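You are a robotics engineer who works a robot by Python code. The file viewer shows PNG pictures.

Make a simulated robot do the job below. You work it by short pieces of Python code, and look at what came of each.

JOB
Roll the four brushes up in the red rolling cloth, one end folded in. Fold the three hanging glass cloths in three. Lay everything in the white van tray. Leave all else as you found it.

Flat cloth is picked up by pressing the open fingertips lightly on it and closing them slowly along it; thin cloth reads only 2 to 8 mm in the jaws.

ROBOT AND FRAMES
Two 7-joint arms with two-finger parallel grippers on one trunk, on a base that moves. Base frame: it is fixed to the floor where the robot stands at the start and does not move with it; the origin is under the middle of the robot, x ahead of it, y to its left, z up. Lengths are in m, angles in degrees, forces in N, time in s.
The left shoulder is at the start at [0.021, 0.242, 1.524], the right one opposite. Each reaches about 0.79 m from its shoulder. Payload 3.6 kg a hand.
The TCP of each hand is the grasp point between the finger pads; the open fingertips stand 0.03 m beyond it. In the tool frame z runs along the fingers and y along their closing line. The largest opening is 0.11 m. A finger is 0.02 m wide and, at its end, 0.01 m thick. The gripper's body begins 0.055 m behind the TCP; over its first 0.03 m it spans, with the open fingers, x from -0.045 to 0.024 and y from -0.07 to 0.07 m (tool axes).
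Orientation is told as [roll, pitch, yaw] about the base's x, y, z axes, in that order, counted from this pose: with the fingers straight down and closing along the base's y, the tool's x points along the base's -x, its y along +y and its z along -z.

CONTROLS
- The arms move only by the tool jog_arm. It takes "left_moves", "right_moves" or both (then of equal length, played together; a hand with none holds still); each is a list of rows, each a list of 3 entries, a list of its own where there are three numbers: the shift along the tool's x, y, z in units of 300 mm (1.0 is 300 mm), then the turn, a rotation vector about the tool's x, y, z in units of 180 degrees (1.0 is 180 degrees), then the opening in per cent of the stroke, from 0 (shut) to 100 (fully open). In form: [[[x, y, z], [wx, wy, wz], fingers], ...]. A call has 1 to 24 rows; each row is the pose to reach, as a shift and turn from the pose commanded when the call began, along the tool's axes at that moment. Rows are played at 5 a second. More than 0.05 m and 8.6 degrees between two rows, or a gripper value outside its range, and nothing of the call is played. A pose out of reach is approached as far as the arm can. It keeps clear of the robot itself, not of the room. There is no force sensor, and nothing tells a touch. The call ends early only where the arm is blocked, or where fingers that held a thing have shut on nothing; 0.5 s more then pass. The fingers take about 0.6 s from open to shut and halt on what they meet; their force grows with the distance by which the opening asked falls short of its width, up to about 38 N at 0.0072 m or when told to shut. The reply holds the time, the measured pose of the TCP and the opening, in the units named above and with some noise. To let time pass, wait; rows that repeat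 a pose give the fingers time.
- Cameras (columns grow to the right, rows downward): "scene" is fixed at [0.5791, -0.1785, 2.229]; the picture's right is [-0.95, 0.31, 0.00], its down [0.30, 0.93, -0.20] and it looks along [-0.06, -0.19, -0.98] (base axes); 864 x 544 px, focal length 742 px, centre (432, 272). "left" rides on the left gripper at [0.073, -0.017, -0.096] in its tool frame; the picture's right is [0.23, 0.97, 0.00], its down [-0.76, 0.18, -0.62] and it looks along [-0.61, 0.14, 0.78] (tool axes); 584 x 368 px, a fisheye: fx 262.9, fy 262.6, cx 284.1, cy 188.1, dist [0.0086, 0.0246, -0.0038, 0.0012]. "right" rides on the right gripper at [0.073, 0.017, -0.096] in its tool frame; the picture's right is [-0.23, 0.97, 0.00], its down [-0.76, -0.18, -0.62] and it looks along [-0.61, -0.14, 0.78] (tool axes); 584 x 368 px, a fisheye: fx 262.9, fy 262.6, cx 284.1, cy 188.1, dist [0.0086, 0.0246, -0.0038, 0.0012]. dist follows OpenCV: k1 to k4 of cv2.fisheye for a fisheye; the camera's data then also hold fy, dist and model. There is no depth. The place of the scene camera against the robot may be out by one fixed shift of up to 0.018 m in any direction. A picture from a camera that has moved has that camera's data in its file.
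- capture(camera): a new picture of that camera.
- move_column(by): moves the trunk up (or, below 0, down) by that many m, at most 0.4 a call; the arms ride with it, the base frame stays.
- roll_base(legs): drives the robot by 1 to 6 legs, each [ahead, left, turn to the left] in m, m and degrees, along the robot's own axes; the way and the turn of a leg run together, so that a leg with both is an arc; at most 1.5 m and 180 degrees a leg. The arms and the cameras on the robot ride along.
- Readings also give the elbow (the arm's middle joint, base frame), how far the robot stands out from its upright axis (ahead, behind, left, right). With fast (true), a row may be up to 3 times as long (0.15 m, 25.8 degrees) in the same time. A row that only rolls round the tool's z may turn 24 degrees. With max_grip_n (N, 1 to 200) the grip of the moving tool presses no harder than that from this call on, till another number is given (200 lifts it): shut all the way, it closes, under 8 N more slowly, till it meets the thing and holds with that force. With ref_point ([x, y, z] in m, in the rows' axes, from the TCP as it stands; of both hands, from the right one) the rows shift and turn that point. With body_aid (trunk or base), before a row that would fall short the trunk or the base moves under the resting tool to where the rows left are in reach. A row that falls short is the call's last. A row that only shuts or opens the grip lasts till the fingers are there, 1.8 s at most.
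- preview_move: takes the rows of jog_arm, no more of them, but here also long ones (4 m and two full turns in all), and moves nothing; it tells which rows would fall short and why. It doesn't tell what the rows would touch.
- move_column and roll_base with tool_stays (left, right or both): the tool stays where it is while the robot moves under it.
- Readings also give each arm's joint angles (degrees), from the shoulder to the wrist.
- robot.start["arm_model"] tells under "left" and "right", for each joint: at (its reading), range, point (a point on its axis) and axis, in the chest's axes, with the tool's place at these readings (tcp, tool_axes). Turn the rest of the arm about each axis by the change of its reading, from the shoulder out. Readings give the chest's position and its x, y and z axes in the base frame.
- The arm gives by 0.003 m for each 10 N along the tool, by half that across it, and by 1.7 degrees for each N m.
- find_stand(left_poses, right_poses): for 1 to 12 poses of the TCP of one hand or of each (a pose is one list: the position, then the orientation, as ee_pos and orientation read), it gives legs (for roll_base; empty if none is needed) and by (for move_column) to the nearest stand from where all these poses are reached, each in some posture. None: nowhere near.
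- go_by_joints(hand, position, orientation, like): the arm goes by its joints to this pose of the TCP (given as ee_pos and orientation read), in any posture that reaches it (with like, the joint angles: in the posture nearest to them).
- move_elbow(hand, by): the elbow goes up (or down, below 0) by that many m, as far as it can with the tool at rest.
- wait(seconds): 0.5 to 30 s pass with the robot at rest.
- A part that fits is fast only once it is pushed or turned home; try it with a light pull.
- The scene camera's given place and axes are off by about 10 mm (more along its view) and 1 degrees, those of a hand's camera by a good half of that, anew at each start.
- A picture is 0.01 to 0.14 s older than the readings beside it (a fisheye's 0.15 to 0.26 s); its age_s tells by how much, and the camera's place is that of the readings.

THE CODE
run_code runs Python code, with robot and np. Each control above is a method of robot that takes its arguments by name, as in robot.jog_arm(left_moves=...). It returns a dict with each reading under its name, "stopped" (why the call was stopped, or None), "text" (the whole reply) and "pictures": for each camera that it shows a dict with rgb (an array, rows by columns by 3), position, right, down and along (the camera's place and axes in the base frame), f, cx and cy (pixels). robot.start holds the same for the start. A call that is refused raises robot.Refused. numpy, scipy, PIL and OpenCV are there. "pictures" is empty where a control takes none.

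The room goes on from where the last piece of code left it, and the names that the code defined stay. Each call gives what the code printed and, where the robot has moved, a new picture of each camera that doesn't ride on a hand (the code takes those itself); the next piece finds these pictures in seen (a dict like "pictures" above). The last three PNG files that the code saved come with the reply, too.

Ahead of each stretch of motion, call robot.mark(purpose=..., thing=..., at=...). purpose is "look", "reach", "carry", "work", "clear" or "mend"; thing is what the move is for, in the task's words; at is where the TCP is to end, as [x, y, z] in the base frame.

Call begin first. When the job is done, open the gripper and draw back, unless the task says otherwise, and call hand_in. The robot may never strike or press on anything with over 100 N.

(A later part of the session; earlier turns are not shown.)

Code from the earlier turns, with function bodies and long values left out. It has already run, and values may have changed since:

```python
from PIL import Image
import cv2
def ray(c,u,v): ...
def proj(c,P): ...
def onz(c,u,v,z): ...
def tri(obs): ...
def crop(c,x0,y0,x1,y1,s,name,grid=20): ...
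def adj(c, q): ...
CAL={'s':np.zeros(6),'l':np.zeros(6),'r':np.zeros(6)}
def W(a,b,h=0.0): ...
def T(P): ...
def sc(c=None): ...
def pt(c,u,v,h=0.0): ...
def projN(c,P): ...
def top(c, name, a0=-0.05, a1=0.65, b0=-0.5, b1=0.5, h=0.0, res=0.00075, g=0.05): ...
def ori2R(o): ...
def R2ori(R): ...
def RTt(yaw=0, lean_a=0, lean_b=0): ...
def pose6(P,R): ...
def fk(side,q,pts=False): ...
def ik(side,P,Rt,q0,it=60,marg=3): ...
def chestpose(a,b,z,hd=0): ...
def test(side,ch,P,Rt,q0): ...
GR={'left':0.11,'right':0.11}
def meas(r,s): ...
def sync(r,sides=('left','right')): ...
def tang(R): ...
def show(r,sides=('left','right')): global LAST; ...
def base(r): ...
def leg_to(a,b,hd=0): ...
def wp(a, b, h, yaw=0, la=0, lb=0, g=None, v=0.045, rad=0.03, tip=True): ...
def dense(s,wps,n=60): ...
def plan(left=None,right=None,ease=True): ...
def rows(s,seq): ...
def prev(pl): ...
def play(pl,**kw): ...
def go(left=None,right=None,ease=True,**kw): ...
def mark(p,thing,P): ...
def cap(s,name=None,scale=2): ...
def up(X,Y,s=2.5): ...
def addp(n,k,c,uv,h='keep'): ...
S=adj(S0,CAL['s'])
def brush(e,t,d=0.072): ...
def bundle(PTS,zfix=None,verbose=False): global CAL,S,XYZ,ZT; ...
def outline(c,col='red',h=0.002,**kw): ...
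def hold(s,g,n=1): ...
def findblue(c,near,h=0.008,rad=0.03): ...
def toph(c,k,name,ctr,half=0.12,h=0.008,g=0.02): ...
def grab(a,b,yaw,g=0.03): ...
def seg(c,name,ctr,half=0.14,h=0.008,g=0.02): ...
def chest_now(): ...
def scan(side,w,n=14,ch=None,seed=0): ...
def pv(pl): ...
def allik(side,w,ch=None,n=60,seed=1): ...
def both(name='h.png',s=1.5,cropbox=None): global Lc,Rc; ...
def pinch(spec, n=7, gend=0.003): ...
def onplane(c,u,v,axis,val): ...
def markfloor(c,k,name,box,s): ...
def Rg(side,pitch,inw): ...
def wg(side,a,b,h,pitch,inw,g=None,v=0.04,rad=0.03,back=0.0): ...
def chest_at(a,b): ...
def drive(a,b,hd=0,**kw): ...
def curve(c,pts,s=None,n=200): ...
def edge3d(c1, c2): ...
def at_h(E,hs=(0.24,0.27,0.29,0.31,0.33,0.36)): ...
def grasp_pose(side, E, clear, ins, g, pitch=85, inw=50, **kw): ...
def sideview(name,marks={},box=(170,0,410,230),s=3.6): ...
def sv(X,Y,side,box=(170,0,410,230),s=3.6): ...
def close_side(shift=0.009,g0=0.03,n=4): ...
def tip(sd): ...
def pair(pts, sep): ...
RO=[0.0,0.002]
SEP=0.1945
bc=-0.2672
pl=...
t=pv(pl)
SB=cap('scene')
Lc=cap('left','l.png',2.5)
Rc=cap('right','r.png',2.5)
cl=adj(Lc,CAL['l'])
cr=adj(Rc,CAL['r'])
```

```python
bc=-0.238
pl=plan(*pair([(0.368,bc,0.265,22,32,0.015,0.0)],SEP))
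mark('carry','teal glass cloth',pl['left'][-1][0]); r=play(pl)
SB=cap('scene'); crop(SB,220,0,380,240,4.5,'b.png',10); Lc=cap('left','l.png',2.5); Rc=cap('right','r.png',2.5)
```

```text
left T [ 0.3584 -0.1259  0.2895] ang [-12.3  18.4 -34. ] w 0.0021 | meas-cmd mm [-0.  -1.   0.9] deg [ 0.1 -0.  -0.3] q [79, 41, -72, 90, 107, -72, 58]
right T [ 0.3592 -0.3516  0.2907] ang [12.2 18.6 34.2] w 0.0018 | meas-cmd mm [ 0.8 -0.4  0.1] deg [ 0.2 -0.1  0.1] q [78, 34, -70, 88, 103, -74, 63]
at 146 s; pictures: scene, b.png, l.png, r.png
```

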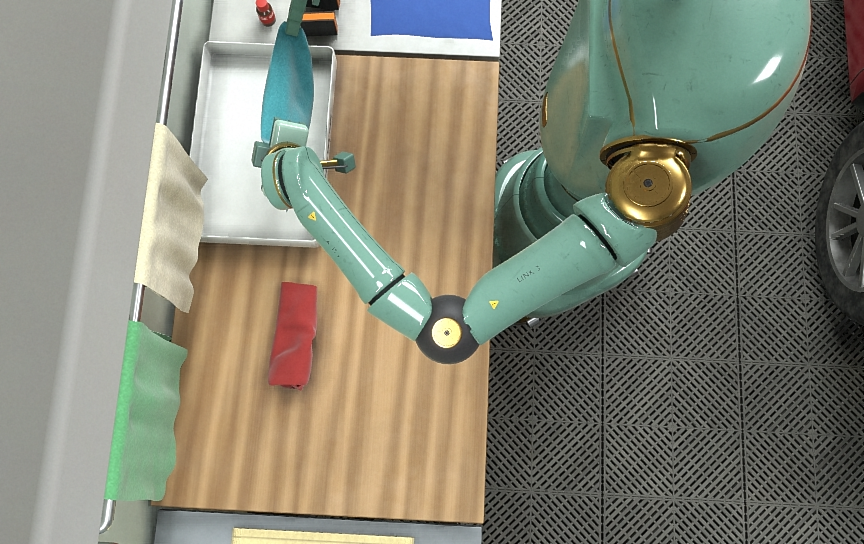

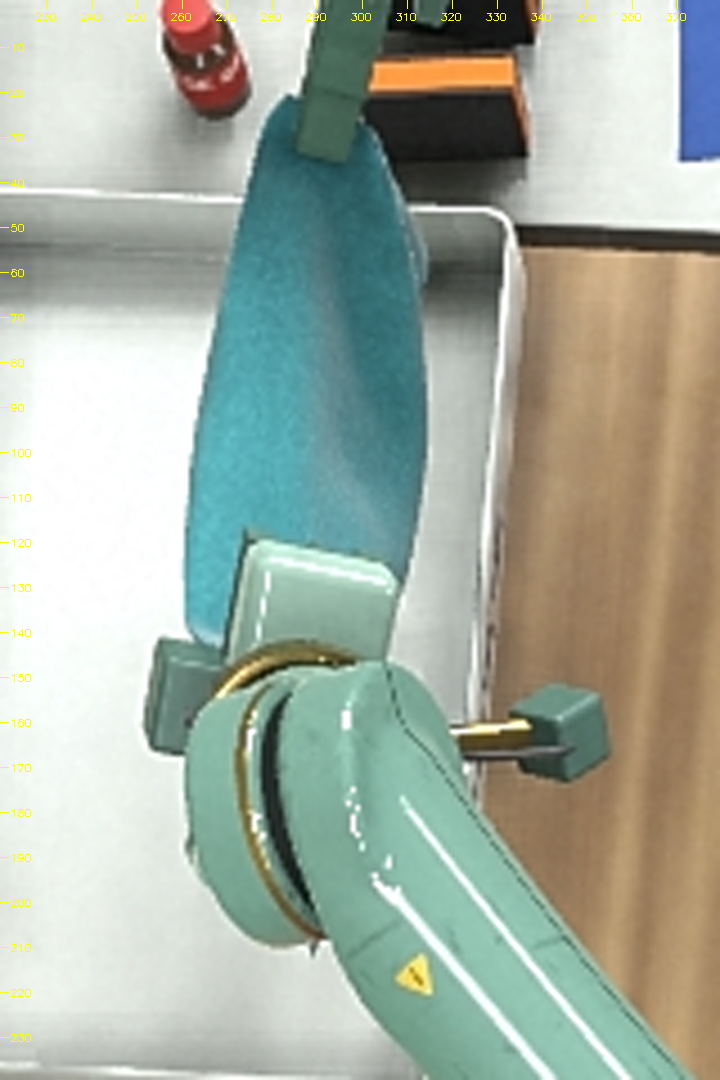

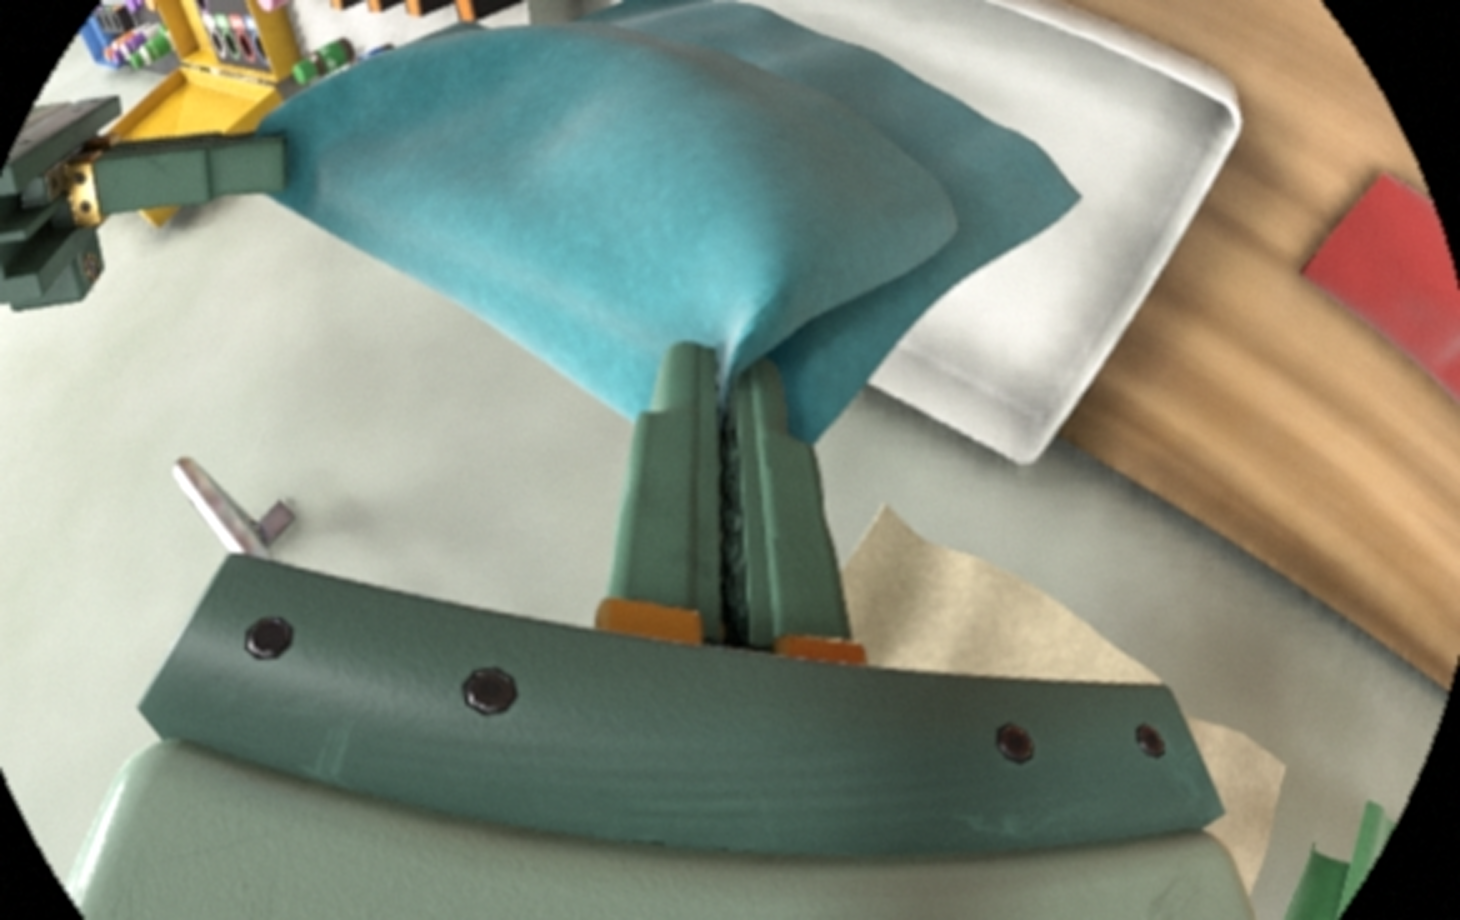

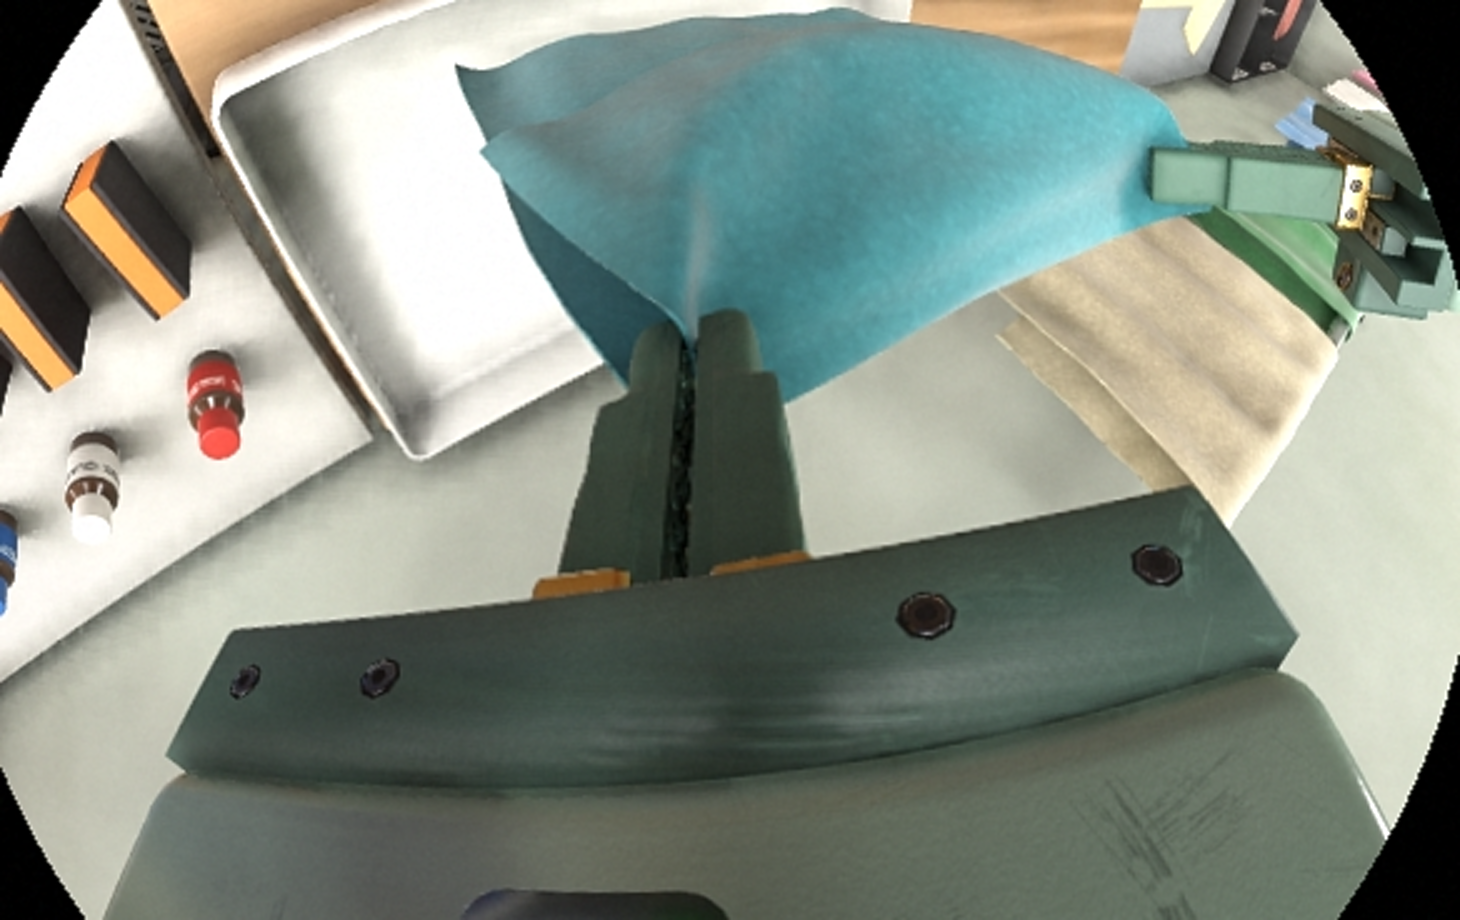

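```python
SB=cap('scene','s.png',1.6); both('h.png',1.6)
print(tip('left'),tip('right'),GR)
```

```text
[ 0.368  -0.1407  0.265 ] [ 0.368  -0.3352  0.267 ] {'left': 0.0, 'right': 0.0}
at 146 s; pictures: s.png, h.png
```

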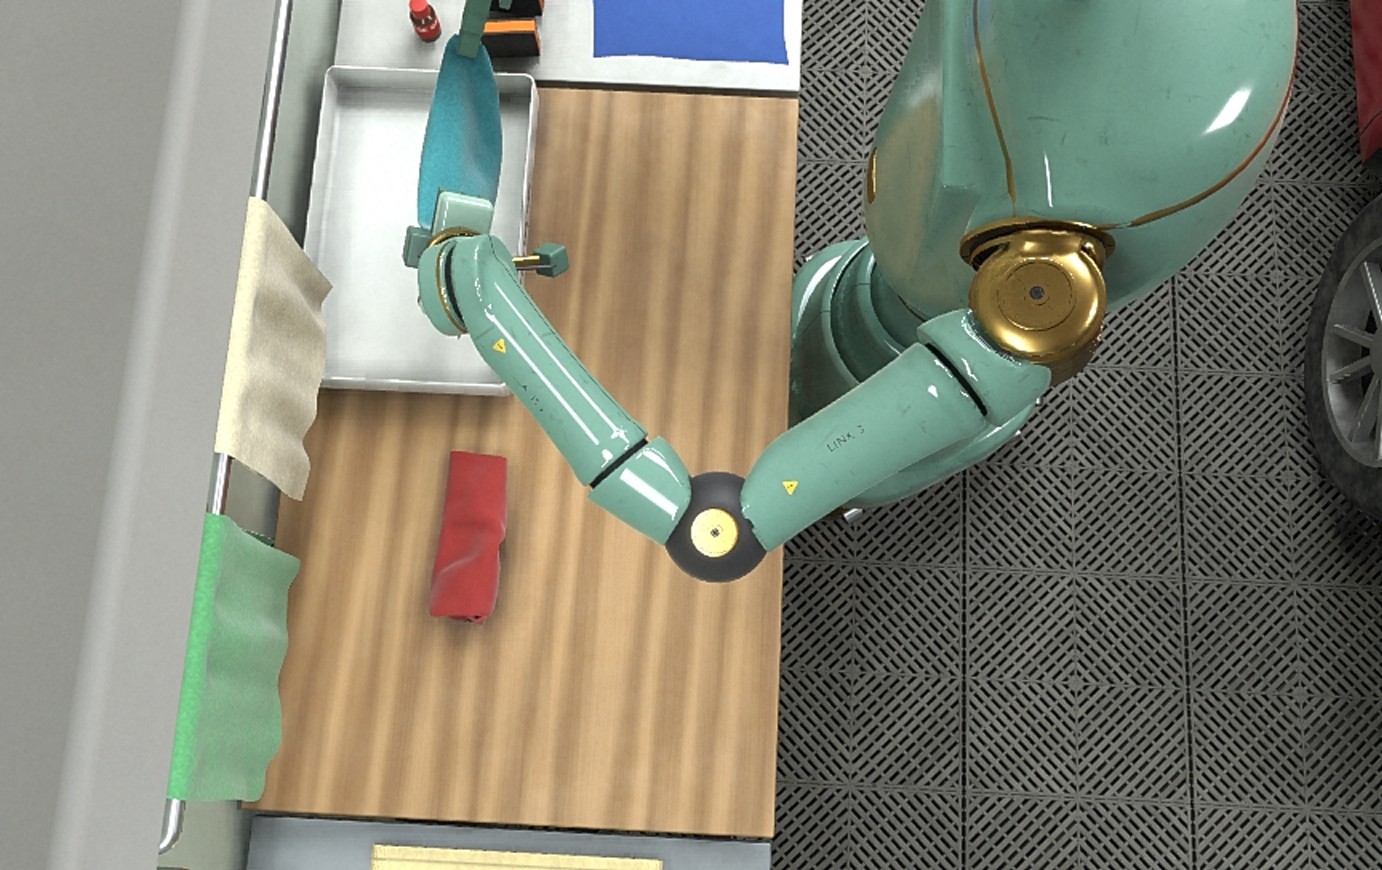

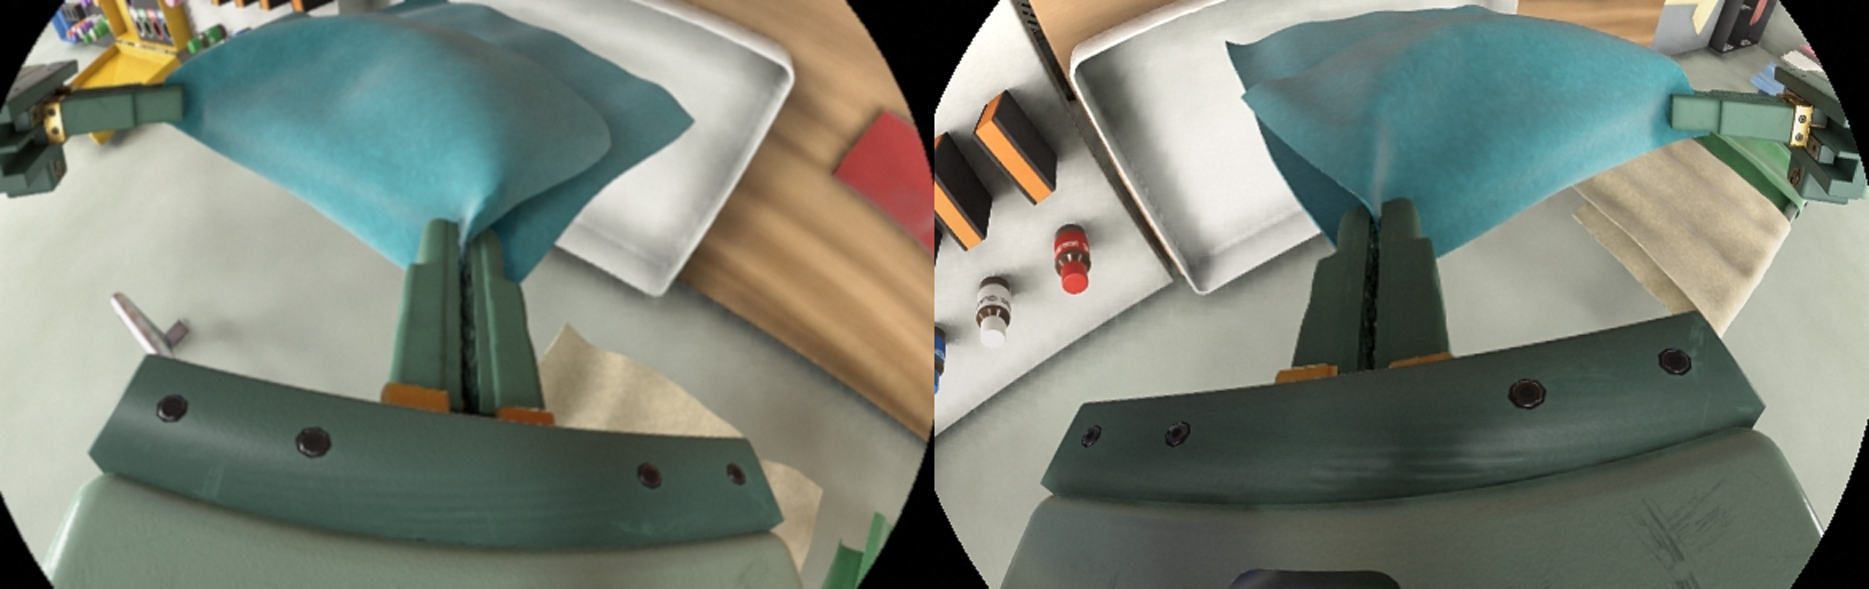

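```python
crop(SB,230,0,370,250,5,'s.png')
Image.fromarray(cv2.resize(Lc['rgb'],None,fx=2.5,fy=2.5,interpolation=cv2.INTER_CUBIC)).save('l.png')
Image.fromarray(cv2.resize(Rc['rgb'],None,fx=2.5,fy=2.5,interpolation=cv2.INTER_CUBIC)).save('r.png')
cl=adj(Lc,CAL['l']); cr=adj(Rc,CAL['r'])
print(T(cl['position']),T(cr['position']))
for nm,c,p in [('s3L',cl,(1081,190)),('s1L',cl,(955,215)),('s3R',cr,(456,65)),('s1R',cr,(481,150))]:
    for h in (0.0,0.02,0.04,0.13,0.15,0.17): print(nm,h,np.round(pt(c,*up(*p),h),4))
```

```text
[ 0.257  -0.0916  0.3442] [ 0.2638 -0.3884  0.3513]
s3L 0.0 [ 0.4177 -0.0861  0.    ]
s3L 0.02 [ 0.4084 -0.0864  0.02  ]
s3L 0.04 [ 0.399  -0.0868  0.04  ]
s3L 0.13 [ 0.357  -0.0882  0.13  ]
s3L 0.15 [ 0.3477 -0.0885  0.15  ]
s3L 0.17 [ 0.3383 -0.0888  0.17  ]
s1L 0.0 [ 0.4676 -0.1472  0.    ]
s1L 0.02 [ 0.4554 -0.144   0.02  ]
s1L 0.04 [ 0.4432 -0.1407  0.04  ]
s1L 0.13 [ 0.3881 -0.1262  0.13  ]
s1L 0.15 [ 0.3758 -0.123   0.15  ]
s1L 0.17 [ 0.3636 -0.1197  0.17  ]
s3R 0.0 [ 0.3795 -0.3136  0.    ]
s3R 0.02 [ 0.3729 -0.3178  0.02  ]
s3R 0.04 [ 0.3663 -0.3221  0.04  ]
s3R 0.13 [ 0.3367 -0.3413  0.13  ]
s3R 0.15 [ 0.3301 -0.3455  0.15  ]
s3R 0.17 [ 0.3235 -0.3498  0.17  ]
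s1R 0.0 [ 0.4338 -0.3116  0.    ]
s1R 0.02 [ 0.4241 -0.316   0.02  ]
s1R 0.04 [ 0.4144 -0.3203  0.04  ]
s1R 0.13 [ 0.3709 -0.34    0.13  ]
s1R 0.15 [ 0.3612 -0.3444  0.15  ]
s1R 0.17 [ 0.3515 -0.3488  0.17  ]
at 146 s; pictures: s.png, l.png, r.png
```

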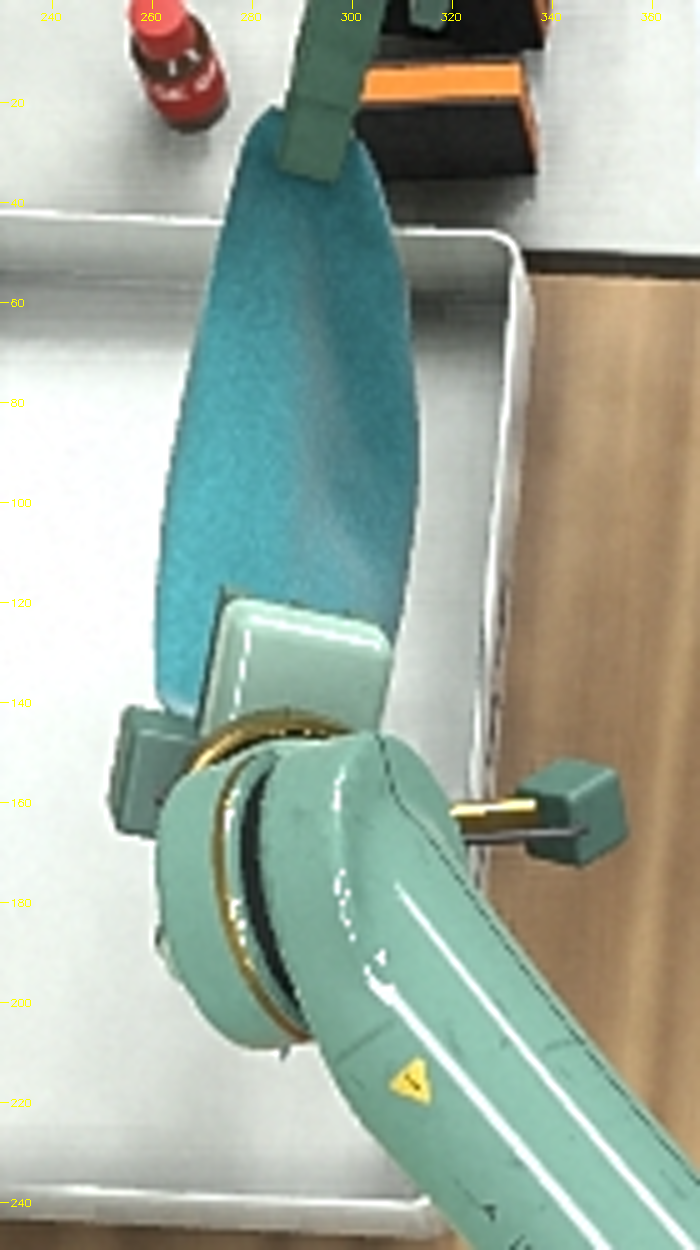

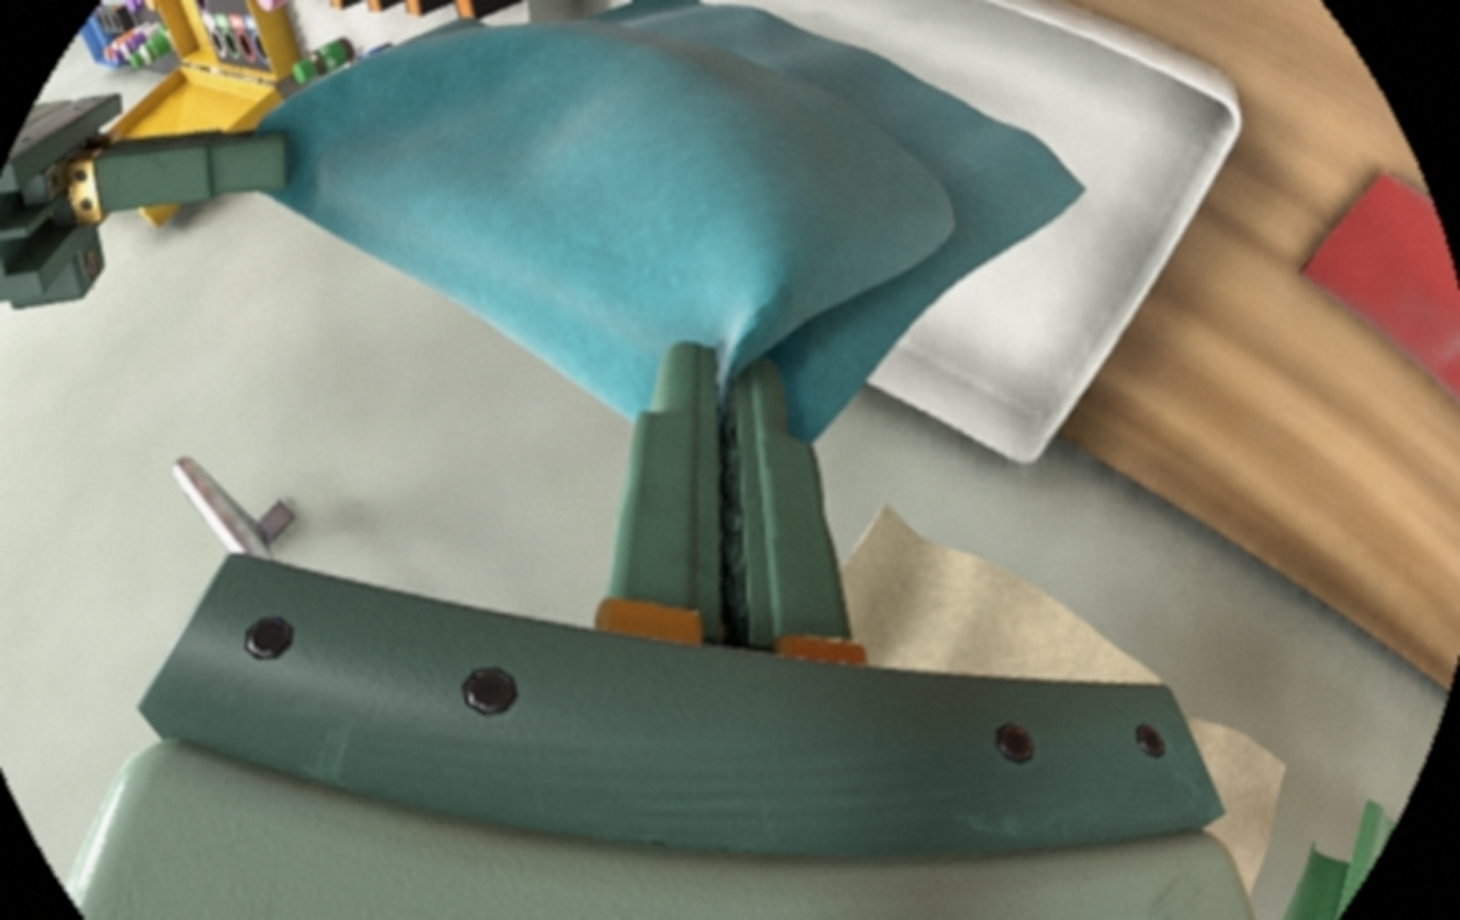

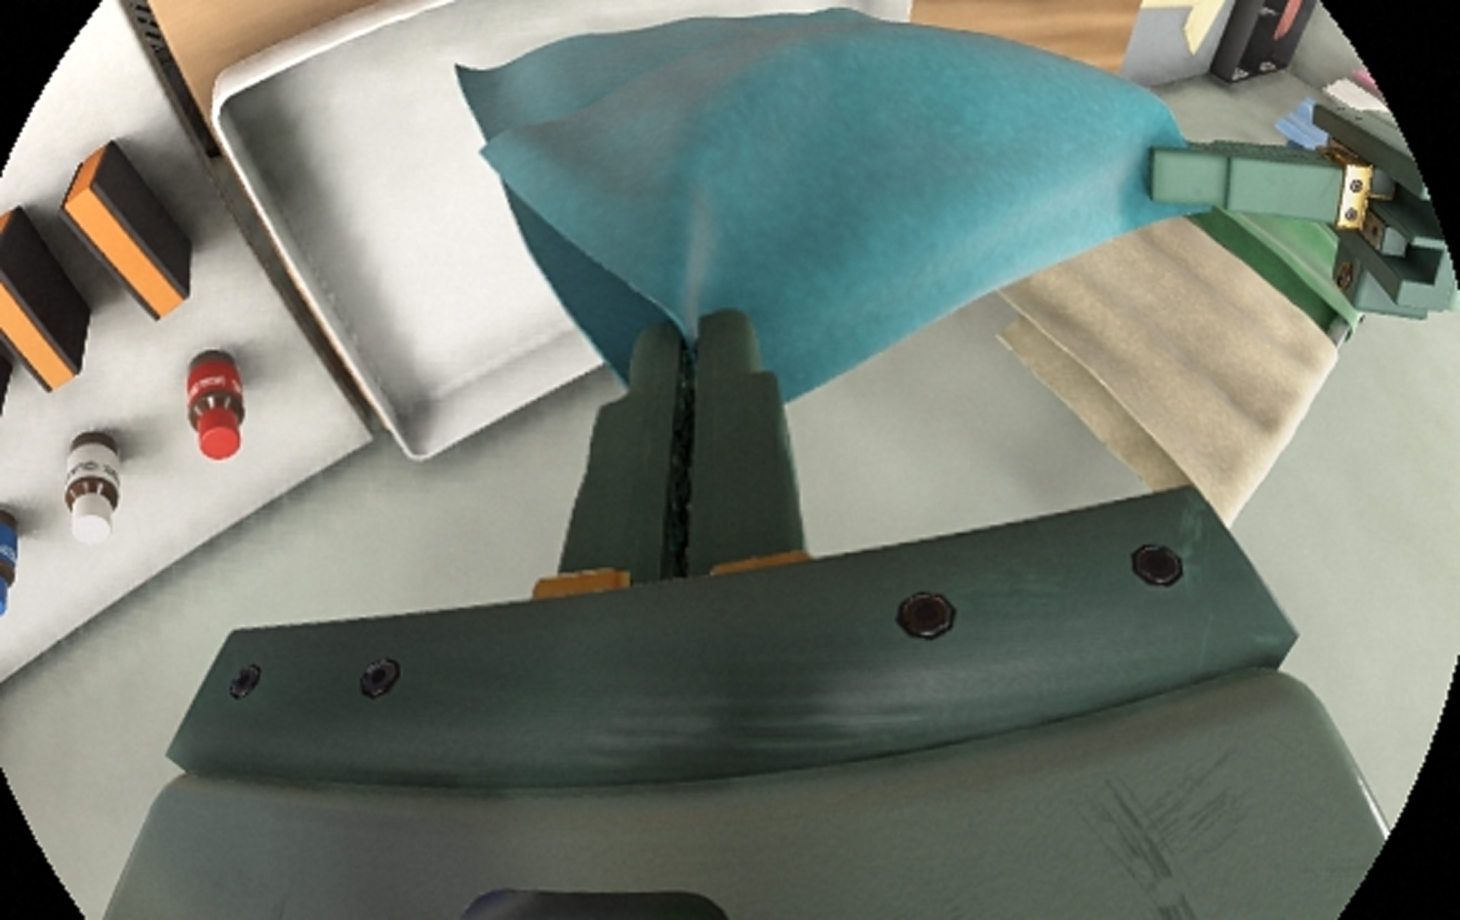

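```python
Sc=sc(SB)
def TT(obs):
    P,e=tri(obs); return np.round(T(P),4),e
print('s3L scene+left',TT([(cl,*up(1084,189)),(Sc,286.5,210.5)]))
print('s1R left+right',TT([(cl,*up(465,20)),(cr,*up(481,151))]))
print('s1R scene+right',TT([(Sc,312,62),(cr,*up(481,151))]))
print('s3L right+left',TT([(cl,*up(1084,189)),(cr,*up(840,8))]))
for h in (0.0,0.01,0.02,0.03,0.04):
    P=W(*pt(cr,*up(456,65),h)); print('s3R',h,np.round((proj(cl,P)+.5)*2.5),np.round(proj(Sc,P)))
for h in (0.0,0.01,0.02,0.03,0.04):
    P=W(*pt(cl,*up(1084,189),h)); print('s3L',h,np.round((proj(cr,P)+.5)*2.5),np.round(proj(Sc,P),1))
crop(Lc,150,0,450,100,5,'l.png'); crop(Rc,160,0,460,100,5,'r.png'); crop(SB,260,180,320,240,12,'s.png',10)
```

```text
s3L scene+left (array([ 0.3864, -0.0868,  0.0666]), [0.001, 0.001])
s1R left+right (array([ 0.3519, -0.3473,  0.1615]), [0.0037, 0.0037])
s1R scene+right (array([ 0.3537, -0.3444,  0.1556]), [0.0049, 0.0049])
s3L right+left (array([ 0.3892, -0.0862,  0.0451]), [0.0057, 0.0057])
s3R 0.0 [724.   1.] [308. 112.]
s3R 0.01 [712.  -1.] [309. 109.]
s3R 0.02 [699.  -3.] [310. 106.]
s3R 0.03 [686.  -5.] [311. 103.]
s3R 0.04 [672.  -7.] [312. 100.]
s3L 0.0 [796.  36.] [277.9 221. ]
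s3L 0.01 [805.  34.] [279.3 219.6]
s3L 0.02 [816.  31.] [280.7 218.1]
s3L 0.03 [826.  29.] [282.1 216.7]
s3L 0.04 [837.  27.] [283.5 215.2]
at 146 s; pictures: l.png, r.png, s.png
```

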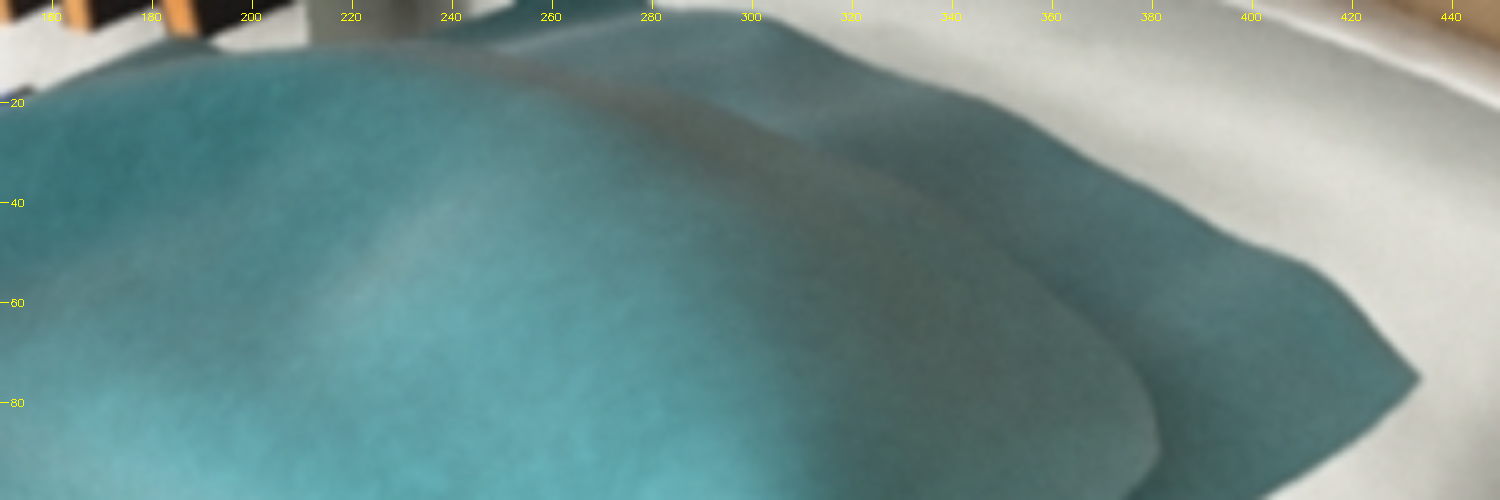

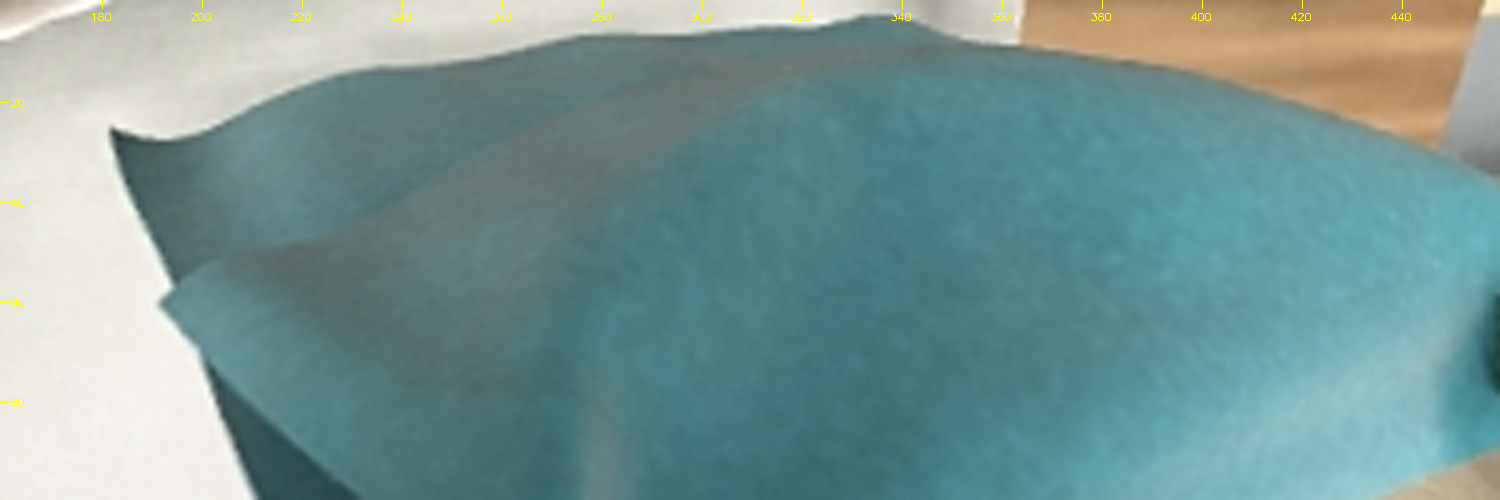

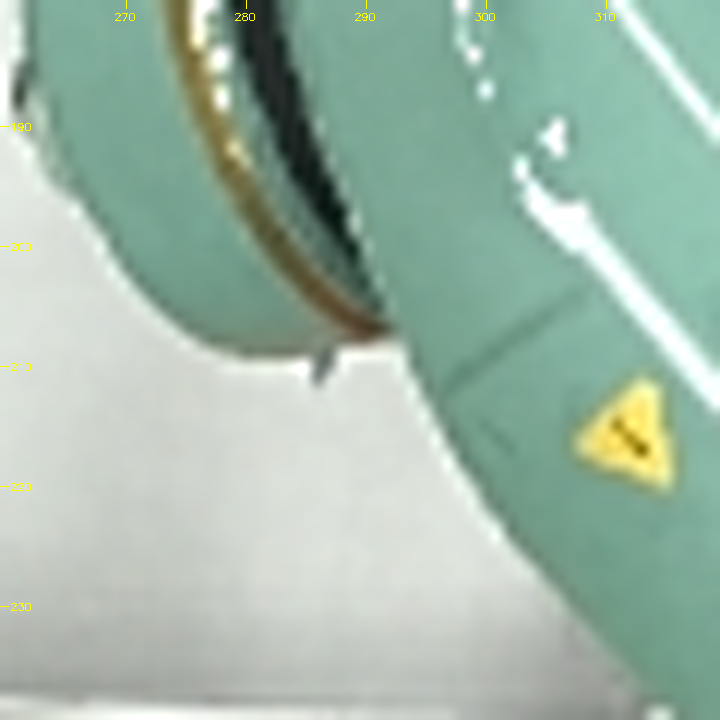

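```python
def pair2(pts,sep):
    # pts: (aL,hL,aR,hR,b centre,pitch,inward,speed,radius); the hands keep their distance
    Lw=[];Rw=[]
    for aL,hL,aR,hR,b,pi,inw,v,rad in pts:
        s=np.sqrt(sep**2-(aL-aR)**2-(hL-hR)**2)
        Lw.append(wg('left',aL,b+s/2,hL,pi,inw,v=v,rad=rad)); Rw.append(wg('right',aR+RO[0],b-s/2,hR+RO[1],pi,inw,v=v,rad=rad))
    return Lw,Rw
Lw,Rw=pair2([(0.378,0.220,0.378,0.245,-0.238,24,32,0.018,0.02),(0.465,0.139,0.479,0.147,-0.238,36,32,0.02,0.02)],SEP)
pl=plan(Lw,Rw); print(len(pl['left']),pv(pl))
if pv(pl).startswith('every') or 'every' in pv(pl)[:60]:
    mark('work','teal glass cloth: lay its first third in the tray',Lw[-1]['P'])
    r=play(pl)
    SB=cap('scene'); crop(SB,180,0,380,260,4,'s.png')
    both('h.png',1.6)
```

```text
11 every row is in reach
left T [ 0.4491 -0.1257  0.1593] ang [-20.9  29.8 -37.7] w 0.0021 | meas-cmd mm [-0.9 -0.5 -0.3] deg [-0.1  0.2  0. ] q [66, 26, -68, 60, 95, -47, 23]
right T [ 0.4642 -0.3506  0.1692] ang [21.  29.8 37.6] w 0.0018 | meas-cmd mm [ 0.2  0.2 -0.4] deg [-0.1  0.1  0. ] q [67, 17, -64, 51, 92, -50, 22]
at 149 s; pictures: scene, s.png, h.png
```

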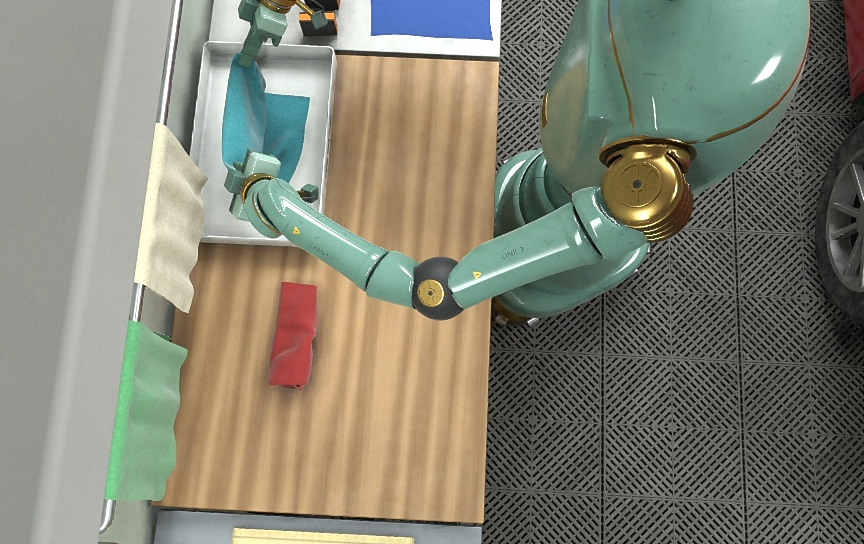

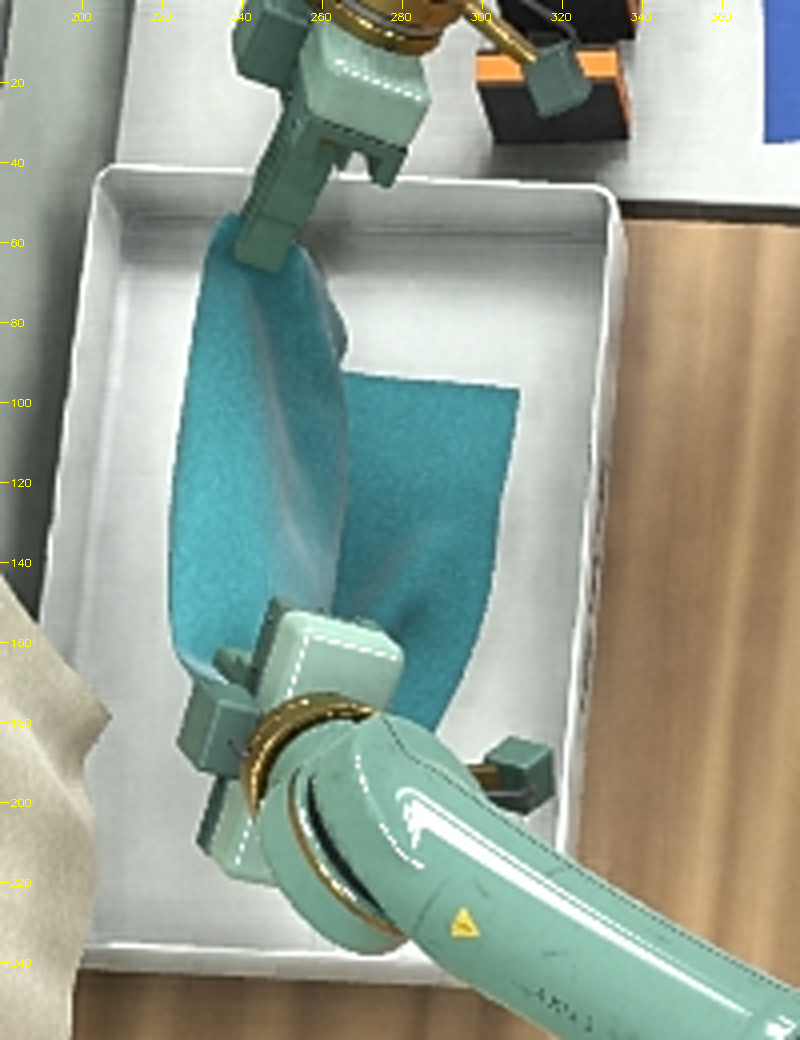

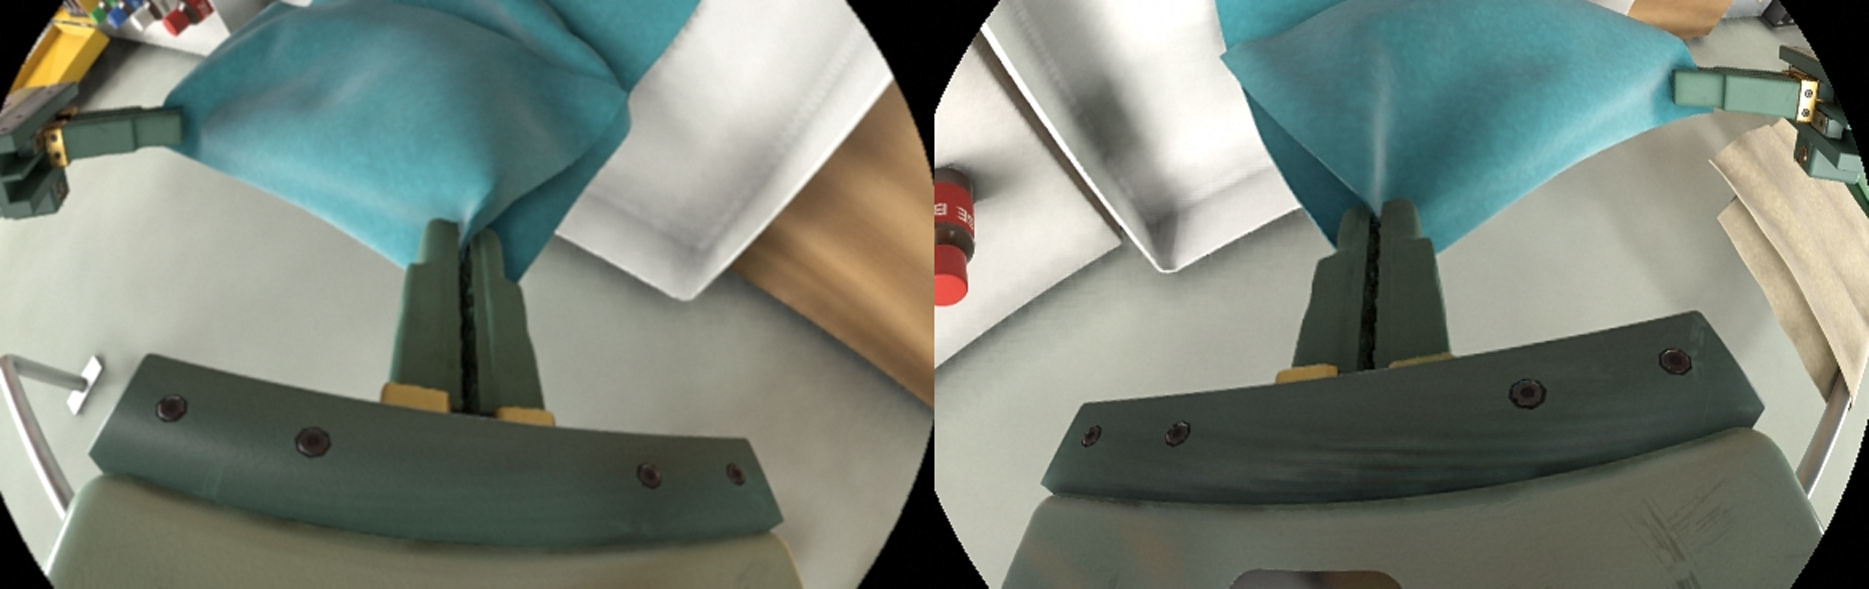

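```python
seg(SB,'s.png',(0.46,-0.235),0.21,0.004)
Image.fromarray(cv2.resize(Lc['rgb'],None,fx=2.5,fy=2.5,interpolation=cv2.INTER_CUBIC)).save('l.png')
Image.fromarray(cv2.resize(Rc['rgb'],None,fx=2.5,fy=2.5,interpolation=cv2.INTER_CUBIC)).save('r.png')
Sc=sc(SB); cl=adj(Lc,CAL['l']); cr=adj(Rc,CAL['r'])
for p in [(309.3,97),(265,92),(304,135),(300,155),(289,181)]: print(p,np.round(pt(Sc,*p,0.004),4))
for p in [(700,0),(660,55),(628,92)]: print('L',p,np.round(pt(cl,*up(*p,1.6),0.004),4))
for p in [(1217-934.4,0),(1224-934.4,50)]: print('R',p,np.round(pt(cr,*up(*p,1.6),0.004),4))
print('s1R',TT([(Sc,266,85),(cr,*up(1221-934.4,56,1.6))]))
```

```text
(309.3, 97) [ 0.3785 -0.3442  0.004 ]
(265, 92) [ 0.4682 -0.3498  0.004 ]
(304, 135) [ 0.3816 -0.2628  0.004 ]
(300, 155) [ 0.3855 -0.2205  0.004 ]
(289, 181) [ 0.402  -0.1657  0.004 ]
L (700, 0) [ 0.421  -0.1057  0.004 ]
L (660, 55) [ 0.4562 -0.1154  0.004 ]
L (628, 92) [ 0.4862 -0.1258  0.004 ]
R (282.6, 0) [ 0.4583 -0.3413  0.004 ]
R (289.6, 50) [ 0.4889 -0.3424  0.004 ]
s1R (array([ 0.4623, -0.3507,  0.0408]), [0.0049, 0.0049])
at 149 s; pictures: s.png, l.png, r.png
```

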